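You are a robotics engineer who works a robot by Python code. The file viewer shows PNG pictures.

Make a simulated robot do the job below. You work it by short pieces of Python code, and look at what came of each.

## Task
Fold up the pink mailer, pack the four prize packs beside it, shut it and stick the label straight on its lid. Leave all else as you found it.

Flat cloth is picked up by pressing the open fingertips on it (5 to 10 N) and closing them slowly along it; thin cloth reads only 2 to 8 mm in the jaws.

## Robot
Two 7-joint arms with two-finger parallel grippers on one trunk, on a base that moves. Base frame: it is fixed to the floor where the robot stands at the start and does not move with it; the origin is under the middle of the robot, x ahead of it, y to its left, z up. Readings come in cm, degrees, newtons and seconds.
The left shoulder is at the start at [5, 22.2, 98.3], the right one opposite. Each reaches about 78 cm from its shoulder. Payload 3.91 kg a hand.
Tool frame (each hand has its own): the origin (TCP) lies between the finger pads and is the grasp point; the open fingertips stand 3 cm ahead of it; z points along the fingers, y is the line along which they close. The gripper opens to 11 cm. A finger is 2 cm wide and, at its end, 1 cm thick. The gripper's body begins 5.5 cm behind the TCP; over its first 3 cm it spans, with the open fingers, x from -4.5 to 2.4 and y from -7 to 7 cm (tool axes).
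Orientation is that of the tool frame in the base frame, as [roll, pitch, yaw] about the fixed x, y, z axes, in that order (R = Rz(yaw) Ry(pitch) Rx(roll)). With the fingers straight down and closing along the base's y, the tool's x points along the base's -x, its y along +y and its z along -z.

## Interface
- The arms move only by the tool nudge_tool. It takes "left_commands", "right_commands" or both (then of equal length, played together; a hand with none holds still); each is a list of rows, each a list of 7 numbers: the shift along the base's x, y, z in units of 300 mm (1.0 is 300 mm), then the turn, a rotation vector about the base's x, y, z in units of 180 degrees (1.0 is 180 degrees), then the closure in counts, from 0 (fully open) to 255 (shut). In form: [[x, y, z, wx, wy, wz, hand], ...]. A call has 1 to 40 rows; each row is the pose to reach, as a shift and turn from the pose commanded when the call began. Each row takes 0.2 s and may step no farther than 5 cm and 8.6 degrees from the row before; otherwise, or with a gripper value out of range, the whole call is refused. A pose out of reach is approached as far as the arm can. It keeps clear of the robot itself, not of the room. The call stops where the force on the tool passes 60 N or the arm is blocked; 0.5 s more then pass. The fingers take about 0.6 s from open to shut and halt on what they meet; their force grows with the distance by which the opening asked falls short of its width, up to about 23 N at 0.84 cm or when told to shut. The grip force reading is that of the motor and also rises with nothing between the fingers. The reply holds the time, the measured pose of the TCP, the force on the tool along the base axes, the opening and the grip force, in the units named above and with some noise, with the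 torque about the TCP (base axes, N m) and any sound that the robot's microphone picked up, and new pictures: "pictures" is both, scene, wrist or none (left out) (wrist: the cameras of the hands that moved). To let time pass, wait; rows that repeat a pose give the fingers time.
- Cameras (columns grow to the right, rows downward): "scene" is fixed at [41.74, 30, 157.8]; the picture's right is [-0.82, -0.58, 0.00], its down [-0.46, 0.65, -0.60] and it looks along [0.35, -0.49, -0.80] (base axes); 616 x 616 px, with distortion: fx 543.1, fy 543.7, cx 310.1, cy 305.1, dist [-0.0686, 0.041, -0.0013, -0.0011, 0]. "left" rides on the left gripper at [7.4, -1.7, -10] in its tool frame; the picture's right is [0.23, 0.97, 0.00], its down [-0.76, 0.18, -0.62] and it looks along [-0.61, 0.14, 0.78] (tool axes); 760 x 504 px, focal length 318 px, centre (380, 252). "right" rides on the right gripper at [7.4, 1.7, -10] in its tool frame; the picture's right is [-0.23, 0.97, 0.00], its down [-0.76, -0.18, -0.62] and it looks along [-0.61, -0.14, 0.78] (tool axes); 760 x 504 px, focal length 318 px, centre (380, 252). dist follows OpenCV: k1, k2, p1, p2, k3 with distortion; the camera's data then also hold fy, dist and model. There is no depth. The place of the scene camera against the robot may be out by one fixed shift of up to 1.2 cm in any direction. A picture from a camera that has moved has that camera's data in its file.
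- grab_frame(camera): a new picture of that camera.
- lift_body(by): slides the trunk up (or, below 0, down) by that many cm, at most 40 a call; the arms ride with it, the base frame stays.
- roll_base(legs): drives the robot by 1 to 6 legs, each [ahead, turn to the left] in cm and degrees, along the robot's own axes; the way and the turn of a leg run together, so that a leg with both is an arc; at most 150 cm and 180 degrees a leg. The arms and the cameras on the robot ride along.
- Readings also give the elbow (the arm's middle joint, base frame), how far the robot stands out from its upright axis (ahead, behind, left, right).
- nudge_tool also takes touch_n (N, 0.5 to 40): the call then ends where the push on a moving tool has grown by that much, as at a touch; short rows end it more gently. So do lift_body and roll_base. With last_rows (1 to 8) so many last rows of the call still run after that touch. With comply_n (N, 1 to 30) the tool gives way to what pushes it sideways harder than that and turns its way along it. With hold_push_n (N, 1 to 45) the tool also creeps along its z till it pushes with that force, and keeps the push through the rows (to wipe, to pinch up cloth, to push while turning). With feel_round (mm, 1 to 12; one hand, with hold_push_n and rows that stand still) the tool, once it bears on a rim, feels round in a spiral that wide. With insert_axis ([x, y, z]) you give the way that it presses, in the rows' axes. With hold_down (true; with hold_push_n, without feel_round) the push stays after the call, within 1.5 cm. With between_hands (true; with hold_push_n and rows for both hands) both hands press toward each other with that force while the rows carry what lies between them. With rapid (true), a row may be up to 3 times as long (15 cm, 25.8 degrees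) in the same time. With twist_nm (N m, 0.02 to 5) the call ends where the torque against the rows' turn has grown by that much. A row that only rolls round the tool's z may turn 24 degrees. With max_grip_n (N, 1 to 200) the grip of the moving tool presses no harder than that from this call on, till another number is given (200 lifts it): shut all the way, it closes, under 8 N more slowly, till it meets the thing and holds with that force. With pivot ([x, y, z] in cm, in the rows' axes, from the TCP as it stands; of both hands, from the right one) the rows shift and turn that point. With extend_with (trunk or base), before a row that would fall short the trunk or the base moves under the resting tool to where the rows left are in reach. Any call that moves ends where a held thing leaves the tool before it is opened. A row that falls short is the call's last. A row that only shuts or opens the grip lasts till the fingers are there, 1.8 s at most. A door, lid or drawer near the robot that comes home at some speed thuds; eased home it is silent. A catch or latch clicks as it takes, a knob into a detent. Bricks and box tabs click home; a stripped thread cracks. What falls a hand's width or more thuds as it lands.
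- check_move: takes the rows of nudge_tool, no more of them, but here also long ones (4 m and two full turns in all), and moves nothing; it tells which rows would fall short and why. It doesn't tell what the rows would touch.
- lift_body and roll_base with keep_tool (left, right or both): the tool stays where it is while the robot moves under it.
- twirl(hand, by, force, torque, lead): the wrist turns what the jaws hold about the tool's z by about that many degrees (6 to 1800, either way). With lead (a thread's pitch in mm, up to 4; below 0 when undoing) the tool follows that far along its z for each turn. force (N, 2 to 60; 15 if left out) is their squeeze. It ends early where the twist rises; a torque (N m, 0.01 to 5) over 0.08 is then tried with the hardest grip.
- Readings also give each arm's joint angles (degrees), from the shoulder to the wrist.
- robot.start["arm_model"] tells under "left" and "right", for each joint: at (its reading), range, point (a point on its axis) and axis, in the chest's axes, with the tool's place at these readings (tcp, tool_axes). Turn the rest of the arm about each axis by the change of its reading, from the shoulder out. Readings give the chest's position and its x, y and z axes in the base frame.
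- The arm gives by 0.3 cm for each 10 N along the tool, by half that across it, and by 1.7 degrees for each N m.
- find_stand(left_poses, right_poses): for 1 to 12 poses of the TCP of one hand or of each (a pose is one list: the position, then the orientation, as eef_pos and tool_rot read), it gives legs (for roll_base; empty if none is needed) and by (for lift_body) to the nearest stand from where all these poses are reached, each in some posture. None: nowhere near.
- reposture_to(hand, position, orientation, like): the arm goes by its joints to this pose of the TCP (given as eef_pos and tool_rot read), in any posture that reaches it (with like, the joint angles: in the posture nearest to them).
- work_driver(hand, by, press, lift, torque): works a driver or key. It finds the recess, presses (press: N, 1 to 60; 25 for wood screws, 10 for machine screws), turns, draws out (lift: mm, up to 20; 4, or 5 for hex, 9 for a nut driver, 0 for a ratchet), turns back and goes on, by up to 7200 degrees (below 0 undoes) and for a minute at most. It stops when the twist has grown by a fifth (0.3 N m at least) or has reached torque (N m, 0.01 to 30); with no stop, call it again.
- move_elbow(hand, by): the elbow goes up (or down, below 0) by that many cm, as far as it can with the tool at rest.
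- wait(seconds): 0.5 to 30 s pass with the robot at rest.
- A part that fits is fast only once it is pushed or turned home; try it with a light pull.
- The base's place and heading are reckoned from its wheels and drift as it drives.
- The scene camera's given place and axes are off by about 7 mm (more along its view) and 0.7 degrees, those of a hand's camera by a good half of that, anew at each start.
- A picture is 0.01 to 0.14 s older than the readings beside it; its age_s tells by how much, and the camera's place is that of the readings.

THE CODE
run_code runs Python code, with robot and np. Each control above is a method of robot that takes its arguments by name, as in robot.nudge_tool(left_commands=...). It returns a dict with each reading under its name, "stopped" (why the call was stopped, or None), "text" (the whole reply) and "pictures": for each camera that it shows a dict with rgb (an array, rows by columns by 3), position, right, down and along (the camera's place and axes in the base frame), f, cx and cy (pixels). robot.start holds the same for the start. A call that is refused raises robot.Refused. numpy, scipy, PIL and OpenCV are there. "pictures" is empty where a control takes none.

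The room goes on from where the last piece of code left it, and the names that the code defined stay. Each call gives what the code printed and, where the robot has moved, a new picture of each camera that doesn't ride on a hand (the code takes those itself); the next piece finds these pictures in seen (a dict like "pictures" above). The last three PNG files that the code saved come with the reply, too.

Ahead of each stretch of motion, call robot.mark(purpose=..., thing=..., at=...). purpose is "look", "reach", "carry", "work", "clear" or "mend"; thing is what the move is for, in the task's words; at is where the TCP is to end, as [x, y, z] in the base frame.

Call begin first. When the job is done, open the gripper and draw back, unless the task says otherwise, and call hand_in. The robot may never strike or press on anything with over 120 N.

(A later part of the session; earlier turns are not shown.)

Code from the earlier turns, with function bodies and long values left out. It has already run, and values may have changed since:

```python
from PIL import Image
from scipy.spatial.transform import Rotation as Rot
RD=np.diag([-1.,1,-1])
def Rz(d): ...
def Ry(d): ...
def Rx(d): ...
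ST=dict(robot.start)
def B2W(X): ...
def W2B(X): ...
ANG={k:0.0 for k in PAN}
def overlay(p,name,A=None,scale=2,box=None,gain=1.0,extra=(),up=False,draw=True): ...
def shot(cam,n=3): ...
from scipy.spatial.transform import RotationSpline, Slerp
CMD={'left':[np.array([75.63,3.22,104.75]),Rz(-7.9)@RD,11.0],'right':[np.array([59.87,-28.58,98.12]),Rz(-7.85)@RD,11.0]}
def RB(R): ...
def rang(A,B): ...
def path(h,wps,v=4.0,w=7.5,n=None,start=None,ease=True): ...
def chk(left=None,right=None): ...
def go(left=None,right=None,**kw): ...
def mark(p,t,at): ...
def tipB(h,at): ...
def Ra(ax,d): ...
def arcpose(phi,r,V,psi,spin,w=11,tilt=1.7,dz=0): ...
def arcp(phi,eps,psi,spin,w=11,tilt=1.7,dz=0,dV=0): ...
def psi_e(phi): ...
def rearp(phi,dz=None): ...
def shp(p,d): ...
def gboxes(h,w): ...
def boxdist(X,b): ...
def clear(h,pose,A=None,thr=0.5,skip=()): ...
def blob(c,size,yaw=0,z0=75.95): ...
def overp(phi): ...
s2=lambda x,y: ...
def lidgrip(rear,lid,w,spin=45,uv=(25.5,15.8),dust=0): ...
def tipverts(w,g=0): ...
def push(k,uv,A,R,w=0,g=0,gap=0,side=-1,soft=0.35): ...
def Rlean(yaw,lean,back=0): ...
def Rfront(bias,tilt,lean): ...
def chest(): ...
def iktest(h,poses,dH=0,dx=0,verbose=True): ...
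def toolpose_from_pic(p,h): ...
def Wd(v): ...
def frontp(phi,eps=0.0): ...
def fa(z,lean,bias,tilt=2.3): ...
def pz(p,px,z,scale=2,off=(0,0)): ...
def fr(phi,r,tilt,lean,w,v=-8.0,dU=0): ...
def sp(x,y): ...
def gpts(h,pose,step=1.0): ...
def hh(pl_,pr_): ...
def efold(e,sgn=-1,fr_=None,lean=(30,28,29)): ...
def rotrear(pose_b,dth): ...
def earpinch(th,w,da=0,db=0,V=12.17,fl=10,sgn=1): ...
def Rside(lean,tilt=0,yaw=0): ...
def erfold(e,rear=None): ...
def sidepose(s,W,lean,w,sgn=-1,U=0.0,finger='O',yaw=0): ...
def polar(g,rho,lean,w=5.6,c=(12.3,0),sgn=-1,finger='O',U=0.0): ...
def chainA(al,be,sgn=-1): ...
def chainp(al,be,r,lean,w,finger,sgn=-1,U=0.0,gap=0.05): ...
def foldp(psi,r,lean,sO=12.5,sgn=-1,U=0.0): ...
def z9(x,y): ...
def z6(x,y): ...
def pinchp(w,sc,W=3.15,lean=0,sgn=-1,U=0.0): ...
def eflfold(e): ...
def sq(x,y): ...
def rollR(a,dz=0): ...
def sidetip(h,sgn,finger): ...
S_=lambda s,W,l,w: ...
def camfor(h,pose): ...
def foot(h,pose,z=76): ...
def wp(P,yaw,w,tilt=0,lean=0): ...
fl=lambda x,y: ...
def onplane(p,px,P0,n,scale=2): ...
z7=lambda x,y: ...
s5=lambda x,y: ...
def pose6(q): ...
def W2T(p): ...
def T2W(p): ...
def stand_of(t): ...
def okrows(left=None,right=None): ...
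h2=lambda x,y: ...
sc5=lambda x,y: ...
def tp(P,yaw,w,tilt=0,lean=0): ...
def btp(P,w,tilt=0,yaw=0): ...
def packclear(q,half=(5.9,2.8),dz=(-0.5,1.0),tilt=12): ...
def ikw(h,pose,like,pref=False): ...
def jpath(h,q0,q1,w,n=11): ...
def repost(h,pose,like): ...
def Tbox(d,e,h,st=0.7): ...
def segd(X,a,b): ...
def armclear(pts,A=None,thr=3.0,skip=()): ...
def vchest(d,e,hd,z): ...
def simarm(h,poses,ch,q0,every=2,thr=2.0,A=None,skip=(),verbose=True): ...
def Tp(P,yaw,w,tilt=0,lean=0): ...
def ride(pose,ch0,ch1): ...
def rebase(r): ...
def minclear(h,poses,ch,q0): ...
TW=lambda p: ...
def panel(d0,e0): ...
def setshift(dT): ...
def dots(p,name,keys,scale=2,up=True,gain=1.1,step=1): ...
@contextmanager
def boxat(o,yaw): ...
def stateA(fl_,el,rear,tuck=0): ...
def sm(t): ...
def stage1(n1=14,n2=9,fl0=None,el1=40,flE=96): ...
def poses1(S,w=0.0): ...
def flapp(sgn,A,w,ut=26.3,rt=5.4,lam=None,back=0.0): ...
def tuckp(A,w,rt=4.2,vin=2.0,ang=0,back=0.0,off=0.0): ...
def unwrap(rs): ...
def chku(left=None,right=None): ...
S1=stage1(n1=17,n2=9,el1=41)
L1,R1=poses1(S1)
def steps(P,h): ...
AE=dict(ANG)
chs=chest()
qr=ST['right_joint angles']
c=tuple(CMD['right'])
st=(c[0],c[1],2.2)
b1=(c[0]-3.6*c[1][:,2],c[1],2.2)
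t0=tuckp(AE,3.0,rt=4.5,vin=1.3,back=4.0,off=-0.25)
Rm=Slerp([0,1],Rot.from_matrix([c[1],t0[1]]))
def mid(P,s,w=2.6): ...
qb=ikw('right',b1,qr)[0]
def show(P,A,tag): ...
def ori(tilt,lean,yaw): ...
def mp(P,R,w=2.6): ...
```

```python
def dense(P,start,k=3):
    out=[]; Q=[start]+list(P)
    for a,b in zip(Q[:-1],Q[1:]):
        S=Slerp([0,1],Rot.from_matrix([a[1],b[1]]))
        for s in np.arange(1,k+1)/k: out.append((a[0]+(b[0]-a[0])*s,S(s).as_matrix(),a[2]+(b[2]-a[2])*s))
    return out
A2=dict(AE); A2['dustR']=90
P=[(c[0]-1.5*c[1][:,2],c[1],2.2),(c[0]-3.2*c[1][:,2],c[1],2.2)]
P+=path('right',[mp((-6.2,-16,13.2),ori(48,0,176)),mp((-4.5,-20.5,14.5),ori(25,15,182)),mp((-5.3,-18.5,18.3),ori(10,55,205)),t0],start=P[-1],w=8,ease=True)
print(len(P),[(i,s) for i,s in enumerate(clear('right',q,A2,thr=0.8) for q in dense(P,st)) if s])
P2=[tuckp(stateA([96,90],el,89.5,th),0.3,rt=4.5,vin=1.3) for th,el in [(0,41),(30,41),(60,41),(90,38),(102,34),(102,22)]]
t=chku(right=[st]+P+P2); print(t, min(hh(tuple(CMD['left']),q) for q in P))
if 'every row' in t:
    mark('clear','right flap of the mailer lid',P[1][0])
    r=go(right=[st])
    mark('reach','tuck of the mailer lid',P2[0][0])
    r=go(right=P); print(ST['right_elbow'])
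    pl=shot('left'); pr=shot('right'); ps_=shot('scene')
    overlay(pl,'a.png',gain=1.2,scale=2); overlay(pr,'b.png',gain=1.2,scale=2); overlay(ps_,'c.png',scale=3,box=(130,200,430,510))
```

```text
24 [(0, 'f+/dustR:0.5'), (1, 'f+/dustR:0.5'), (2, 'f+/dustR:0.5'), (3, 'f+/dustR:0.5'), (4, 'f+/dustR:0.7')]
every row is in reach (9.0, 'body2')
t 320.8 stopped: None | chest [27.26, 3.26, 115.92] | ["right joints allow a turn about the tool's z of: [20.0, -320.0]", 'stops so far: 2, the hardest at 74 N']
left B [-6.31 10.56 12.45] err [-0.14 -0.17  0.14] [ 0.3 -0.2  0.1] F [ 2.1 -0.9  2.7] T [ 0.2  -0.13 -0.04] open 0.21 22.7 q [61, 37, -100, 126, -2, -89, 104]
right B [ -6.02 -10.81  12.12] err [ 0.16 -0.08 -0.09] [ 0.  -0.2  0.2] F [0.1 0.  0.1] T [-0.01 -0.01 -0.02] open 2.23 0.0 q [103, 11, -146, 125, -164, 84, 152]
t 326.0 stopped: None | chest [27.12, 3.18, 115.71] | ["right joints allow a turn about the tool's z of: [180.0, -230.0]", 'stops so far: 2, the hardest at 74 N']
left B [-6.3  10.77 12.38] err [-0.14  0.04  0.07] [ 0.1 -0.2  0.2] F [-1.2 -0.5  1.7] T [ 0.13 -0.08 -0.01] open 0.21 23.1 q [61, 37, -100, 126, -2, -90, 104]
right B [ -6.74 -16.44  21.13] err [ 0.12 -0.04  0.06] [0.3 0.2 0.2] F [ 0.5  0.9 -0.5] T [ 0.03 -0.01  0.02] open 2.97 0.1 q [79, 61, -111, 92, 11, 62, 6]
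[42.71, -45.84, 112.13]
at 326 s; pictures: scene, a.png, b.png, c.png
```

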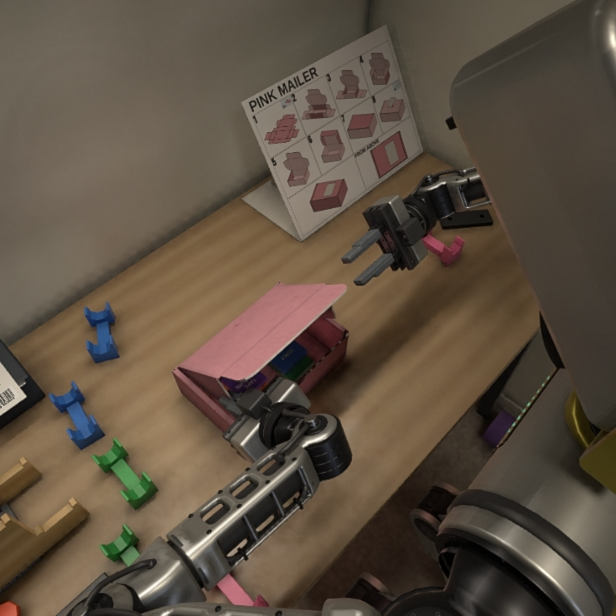

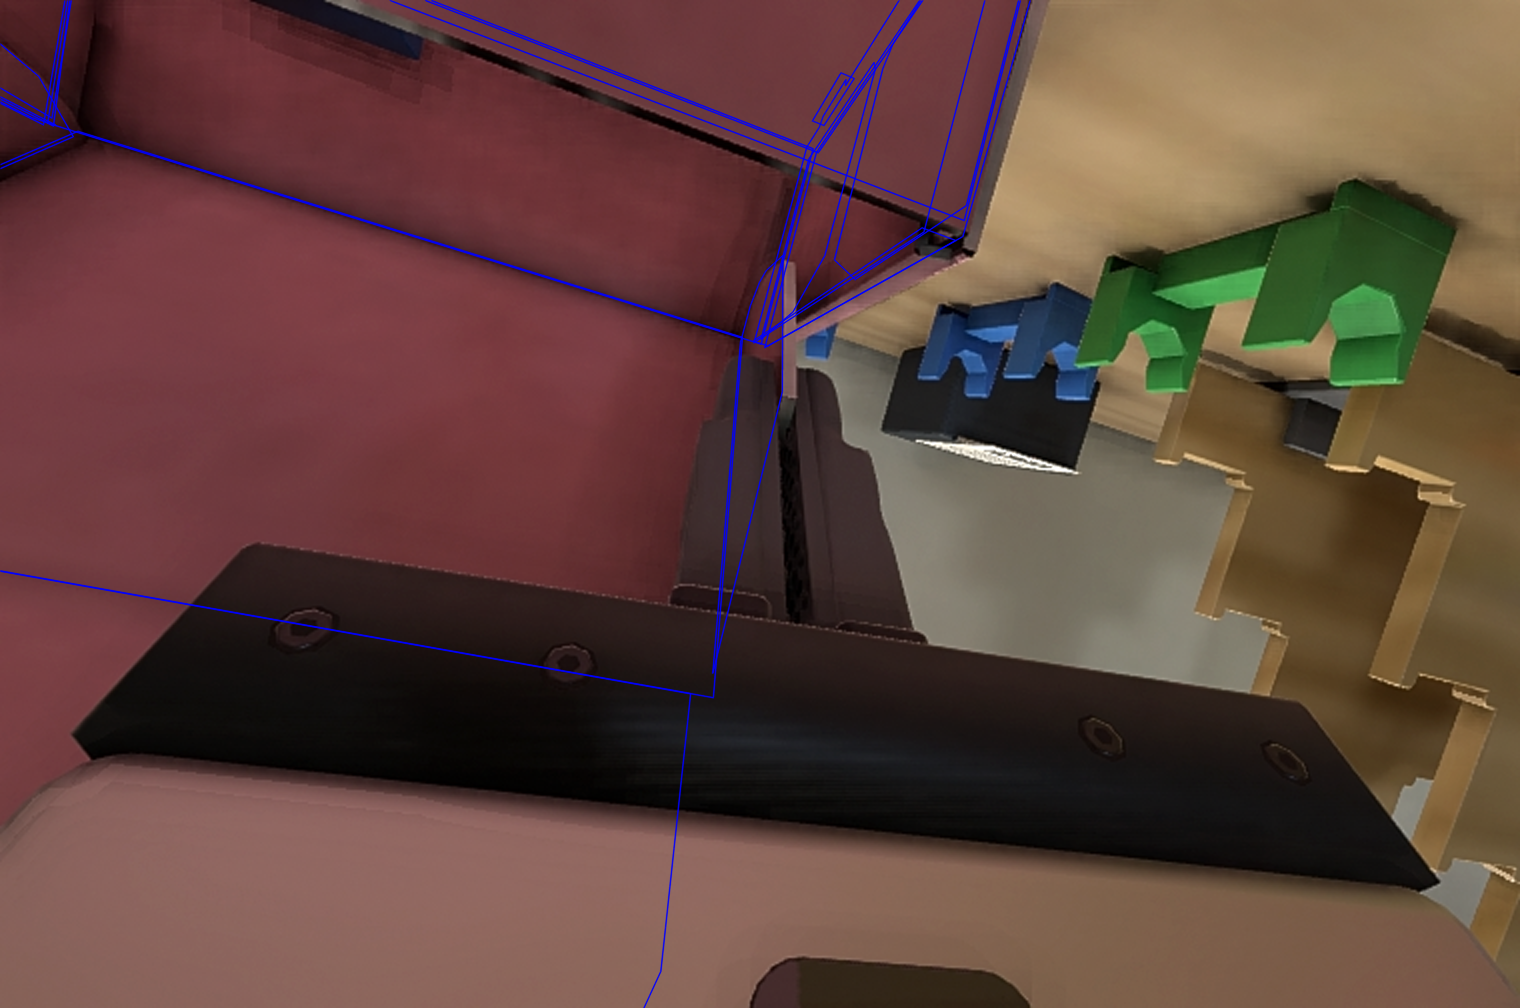

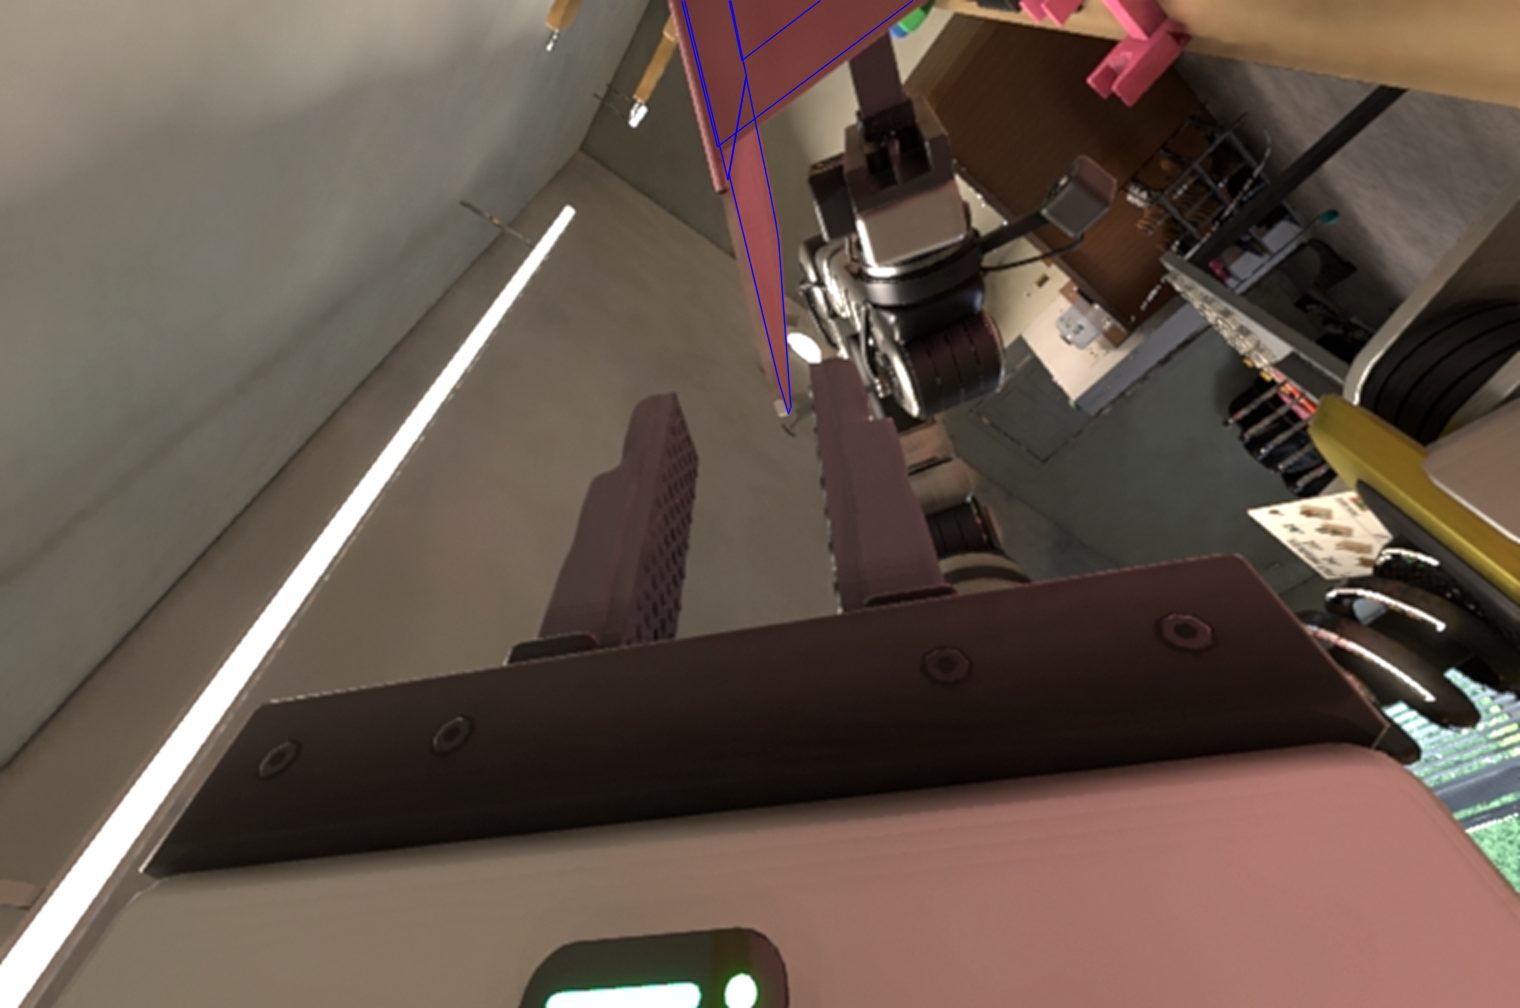

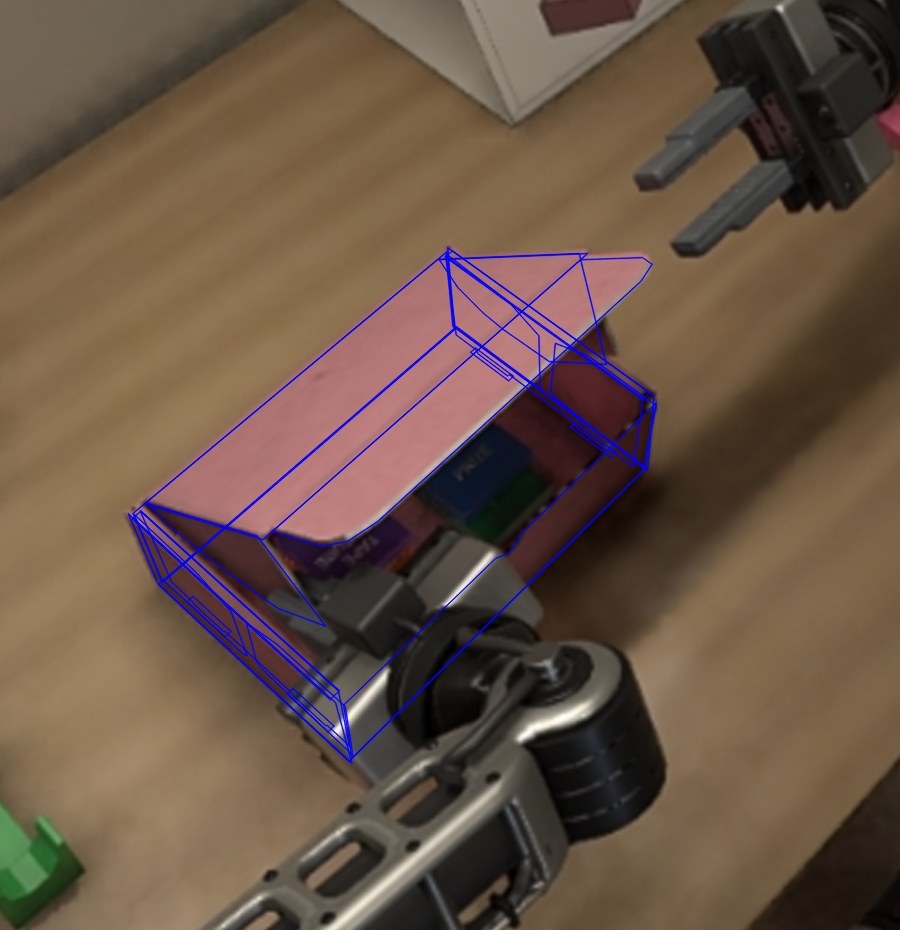

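```python
ANG['dustR']=90
pr=shot('right',6)
a=overlay(pr,None,gain=1.5,scale=6,box=(320,0,480,220)); b=overlay(pr,None,gain=1.5,scale=6,box=(320,0,480,220),draw=False)
Image.fromarray(np.hstack([a,b])).save('a.png')
ps_=shot('scene',6); overlay(ps_,'b.png',scale=7,box=(160,265,365,465),gain=1.4,draw=False); overlay(ps_,'c.png',scale=7,box=(160,265,365,465),gain=1.4)
```

```text
at 326 s; pictures: a.png, b.png, c.png
```

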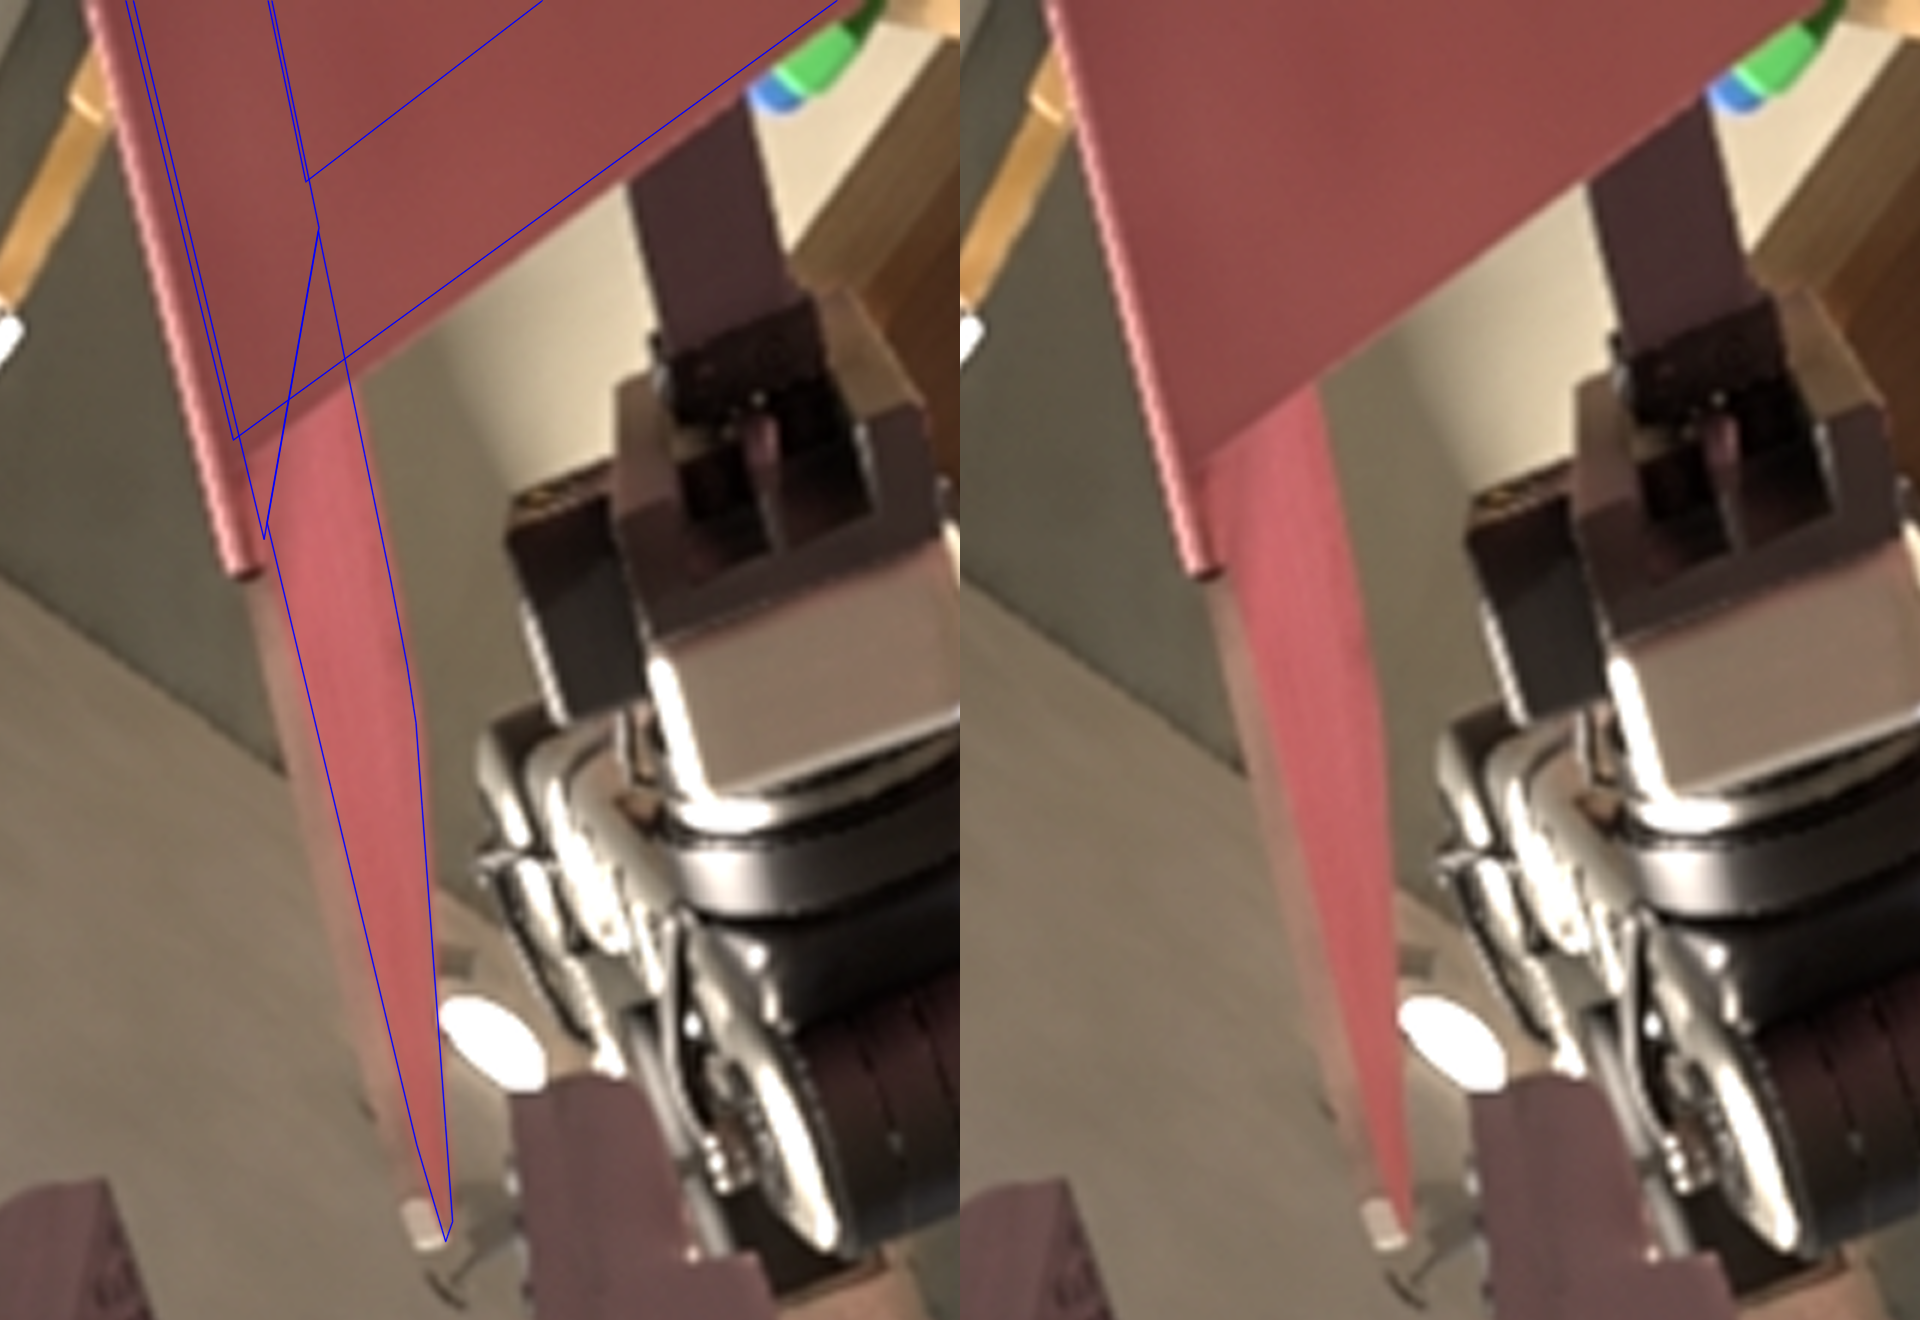

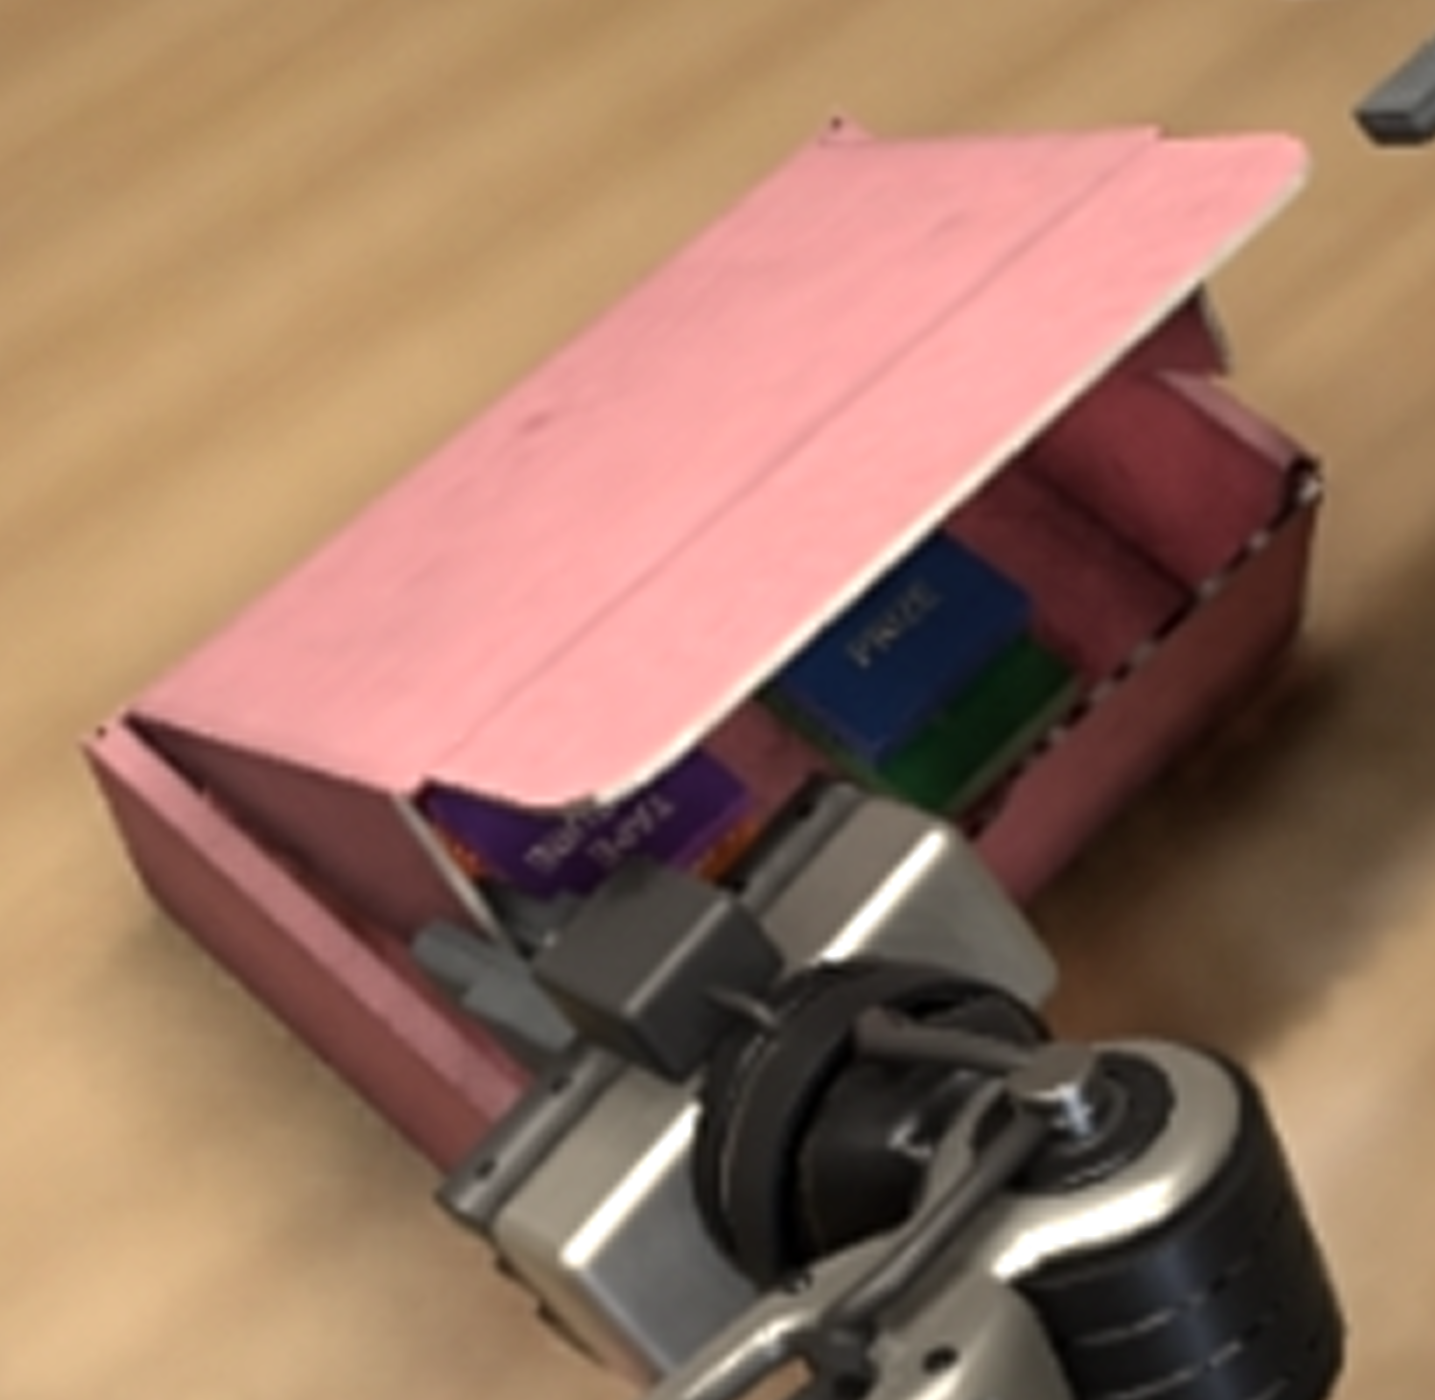

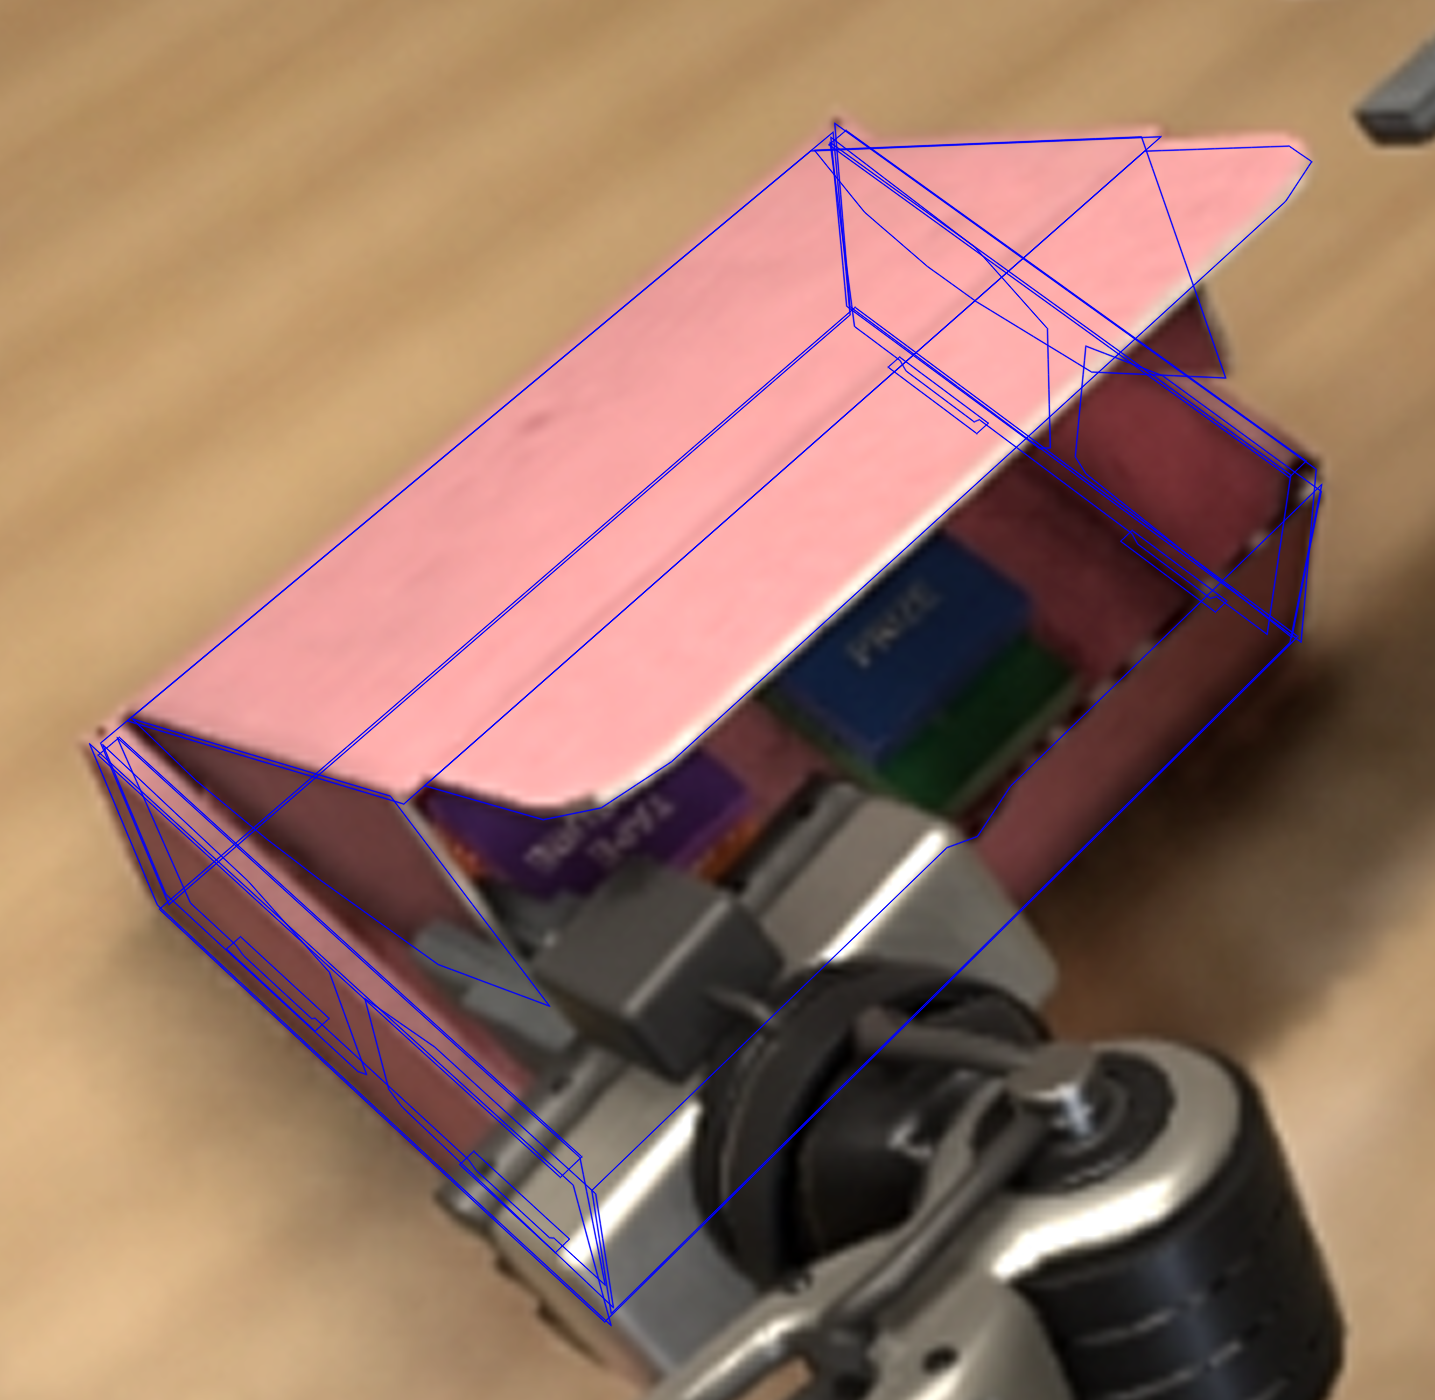

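```python
ANG['front']=88; AE=dict(ANG)
t1=tuckp(AE,2.6,rt=4.5,vin=1.3)
P=path('right',[t1],v=2.0)
if chk(right=P):
    r=go(right=P); c=tuple(CMD['right'])
    r=go(right=[(c[0],c[1],1.0),(c[0],c[1],0)],max_grip_n=200)
    pr=shot('right'); overlay(pr,'a.png',gain=1.3,scale=2)
c=tuple(CMD['left']); stL=(c[0],c[1],2.2); A2=dict(AE); A2['dustL']=90
PL=[(c[0]-1.5*c[1][:,2],c[1],2.2),(c[0]-3.2*c[1][:,2],c[1],2.2)]
PL+=path('left',[mp((-6.3,16.5,13.6),ori(50,-3,3),2.0),mp((-2.5,19,16),ori(28,-8,0),1.4),mp((3.5,14,16.5),ori(8,-5,0),0.5),mp((6.0,6.5,14),ori(0,0,0),0),mp((6.2,5,11.2),ori(0,0,0),0)],start=PL[-1],w=8)
print(len(PL),[(i,s) for i,s in enumerate(clear('left',q,A2,thr=0.9) for q in dense(PL,stL)) if s],min(hh(q,tuple(CMD['right'])) for q in PL))
simarm('left',PL,chest(),ST['left_joint angles'],every=3,thr=1.0,A=A2); chk(left=[stL]+PL)
```

```text
check: every row is in reach
t 327.2 stopped: None | chest [27.22, 3.28, 115.81] | ["right joints allow a turn about the tool's z of: [180.0, -230.0]", 'stops so far: 2, the hardest at 74 N']
left B [-6.31 10.77 12.38] err [-0.15  0.04  0.07] [ 0.1 -0.2  0.2] F [-0.9 -0.3  1.1] T [ 0.12 -0.06  0.02] open 0.21 23.3 q [61, 37, -100, 126, -2, -89, 104]
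right B [ -7.07 -12.38  20.82] err [-0.02  0.02 -0.04] [ 0.2 -0.   0.1] F [-0.1  0.6 -0.2] T [0.   0.   0.03] open 2.65 0.1 q [78, 58, -110, 94, 13, 56, 4]
t 327.9 stopped: None | chest [27.22, 3.28, 115.81] | ["right joints allow a turn about the tool's z of: [180.0, -230.0]", 'stops so far: 2, the hardest at 74 N']
left B [-6.31 10.77 12.38] err [-0.15  0.04  0.07] [ 0.1 -0.2  0.2] F [ 0.4 -0.2  1.7] T [ 0.14 -0.15  0.01] open 0.21 22.8 q [61, 37, -100, 126, -2, -89, 104]
right B [ -7.07 -12.38  20.82] err [-0.02  0.02 -0.04] [ 0.2 -0.   0.1] F [ 1.  -0.2 -0.3] T [-0.02  0.03  0.01] open 0.21 22.9 q [78, 58, -110, 95, 13, 56, 4]
14 [(0, 'f+/dustL:0.5'), (1, 'f+/dustL:0.5'), (2, 'f+/dustL:0.5'), (3, 'f+/dustL:0.5'), (4, 'f+/dustL:0.7'), (41, 'f+/lid:0.8 f-/lid:0.8')] (10.9, 'f-')
0 tip [24.2 80.1 11.6] [61, 38, -100, 129, -1, -92, 104] 0.0 elb [  6. 108.  28.] D 28.9  | f+/dustL:0.5
3 tip [22.5 85.1 13.4] [65, 52, -98, 138, 8, -83, 99] 0.0 elb [  2. 113.  31.] D 24.8  | 
6 tip [25.8 88.3 15.9] [80, 59, -90, 126, 54, -69, 75] 0.0 elb [  0. 115.  37.] D 30.2  | 
9 tip [32.4 83.8 16.6] [87, 36, -88, 89, 83, -80, 54] 0.0 elb [  9. 107.  38.] D 44.6  | 
12 tip [35.4 75.4 13. ] [85, 10, -91, 58, 87, -86, 48] 0.0 elb [14. 95. 37.] D 53.1  | 
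13 tip [35.5 74.7 11.3] [83, 9, -92, 56, 86, -84, 48] 0.0 elb [14. 94. 36.] D 53.6  | f+/lid:0.8 f-/lid:0.8
check: every row is in reach
at 328 s; pictures: scene, a.png
```

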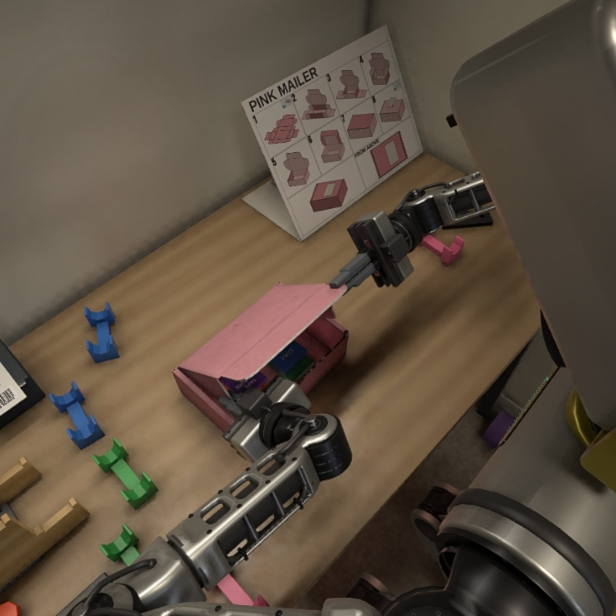

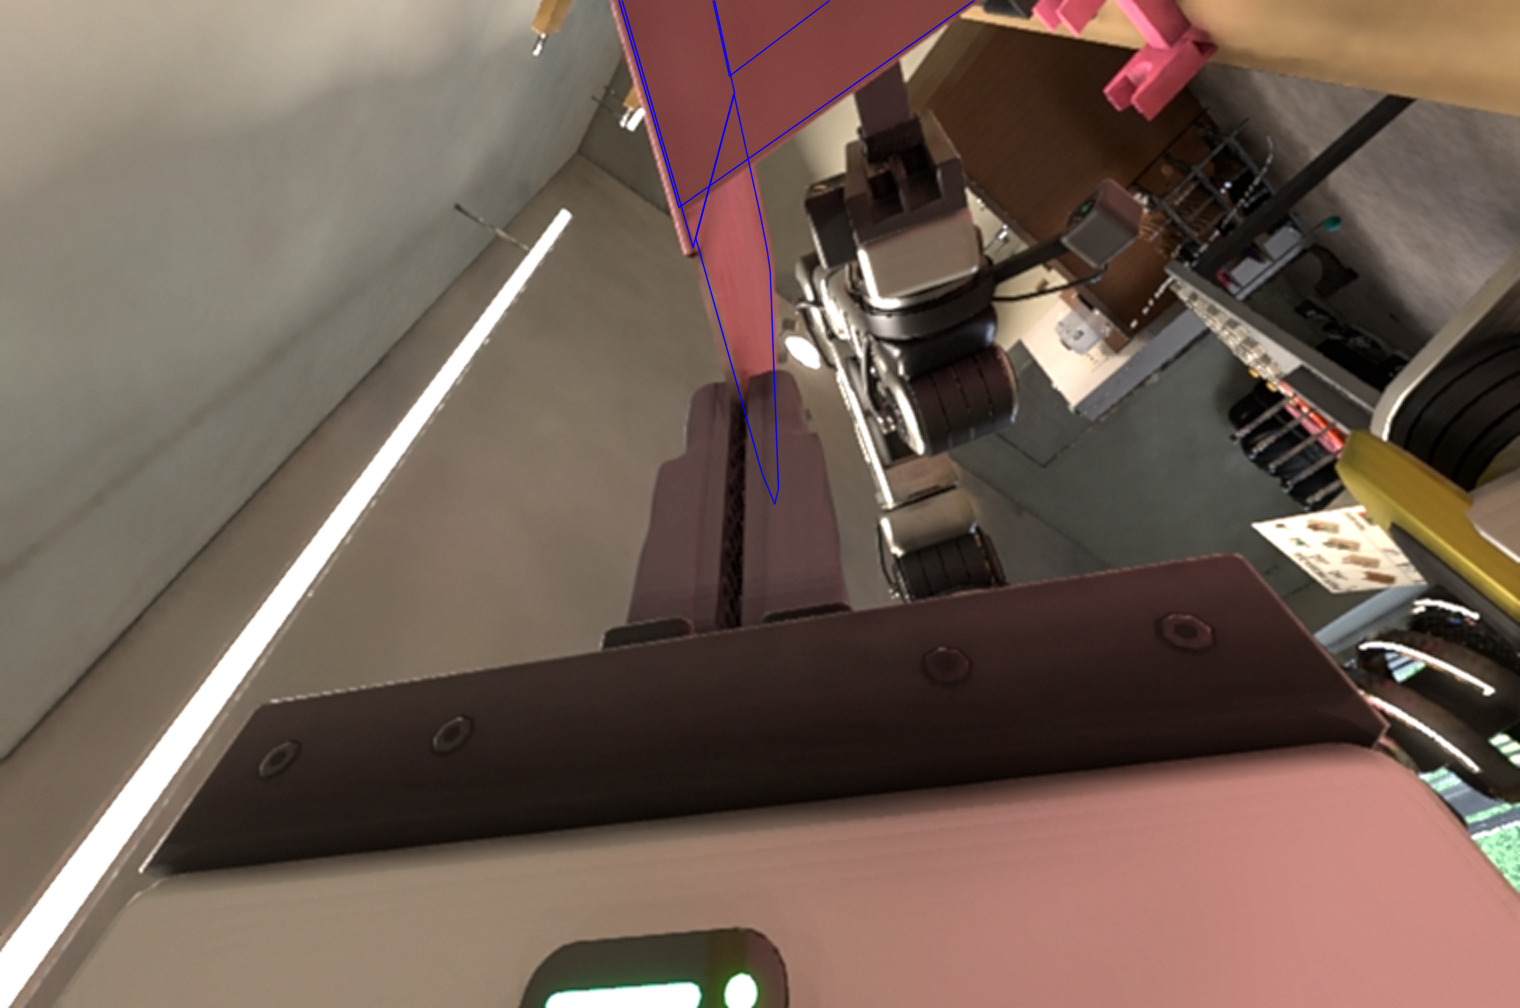

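```python
mark('clear','left flap of the mailer lid',PL[1][0])
r=go(left=[stL])
mark('reach','mailer lid, to hold the box down',PL[-1][0])
r=go(left=PL)
ANG['dustL']=90
if not r['stopped']:
    c=tuple(CMD['left']); r=go(left=[c]*4,hold_push_n=6,hold_down=True); print(tipB('left',(0,0,3)))
pl=shot('left'); ps_=shot('scene')
overlay(pl,'a.png',gain=1.2,scale=2); overlay(ps_,'c.png',scale=4,box=(140,230,420,480))
```

```text
t 328.7 stopped: None | chest [27.24, 3.29, 115.81] | ["left joints allow a turn about the tool's z of: [320.0, -130.0]", 'stops so far: 2, the hardest at 74 N']
left B [-6.36 10.65 12.21] err [-0.16 -0.06 -0.09] [-0.2  0.2  0.1] F [-0.5  0.1  0.2] T [-0.03  0.02  0.01] open 2.2 0.0 q [61, 38, -100, 126, -1, -89, 104]
right B [ -7.07 -12.38  20.84] err [-0.01  0.02 -0.02] [ 0.2 -0.   0.1] F [-0.6  0.1  0.3] T [-0.01  0.01  0.01] open 0.21 23.3 q [78, 58, -110, 95, 13, 56, 4]
t 331.8 stopped: None | chest [27.13, 3.39, 116.28] | ["left joints allow a turn about the tool's z of: [220.0, -120.0]", 'stops so far: 2, the hardest at 74 N']
left B [ 6.13  4.89 14.2 ] err [-0.06 -0.1  -0.  ] [ 0.1  0.2 -0. ] F [ 0.2 -0.5  0.4] T [-0.01 -0.01 -0.01] open 0.0 17.9 q [81, 8, -89, 55, 83, -85, 47]
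right B [ -7.1  -12.35  20.87] err [-0.05  0.04  0.01] [ 0.2 -0.1  0. ] F [-0.1  0.7  1.6] T [-0.07 -0.05 -0.01] open 0.21 23.2 q [77, 57, -110, 94, 13, 56, 3]
t 333.0 stopped: None | chest [27.13, 3.39, 116.28] | ["left joints allow a turn about the tool's z of: [220.0, -120.0]", 'stops so far: 2, the hardest at 74 N']
left B [ 6.28  4.83 13.25] err [0. 0. 0.] [-0.   0.   0.1] F [ 0.3 -0.3  0.6] T [-0.01 -0.02  0.01] open 0.0 17.7 q [80, 8, -89, 54, 82, -84, 47]
right B [ -7.1  -12.35  20.87] err [-0.05  0.04  0.01] [ 0.2 -0.1  0. ] F [-1.1  0.7  1.9] T [-0.02 -0.06  0.  ] open 0.21 22.9 q [77, 57, -110, 94, 13, 56, 3]
[ 6.27922967  4.83283299 10.25      ]
at 333 s; pictures: scene, a.png, c.png
```

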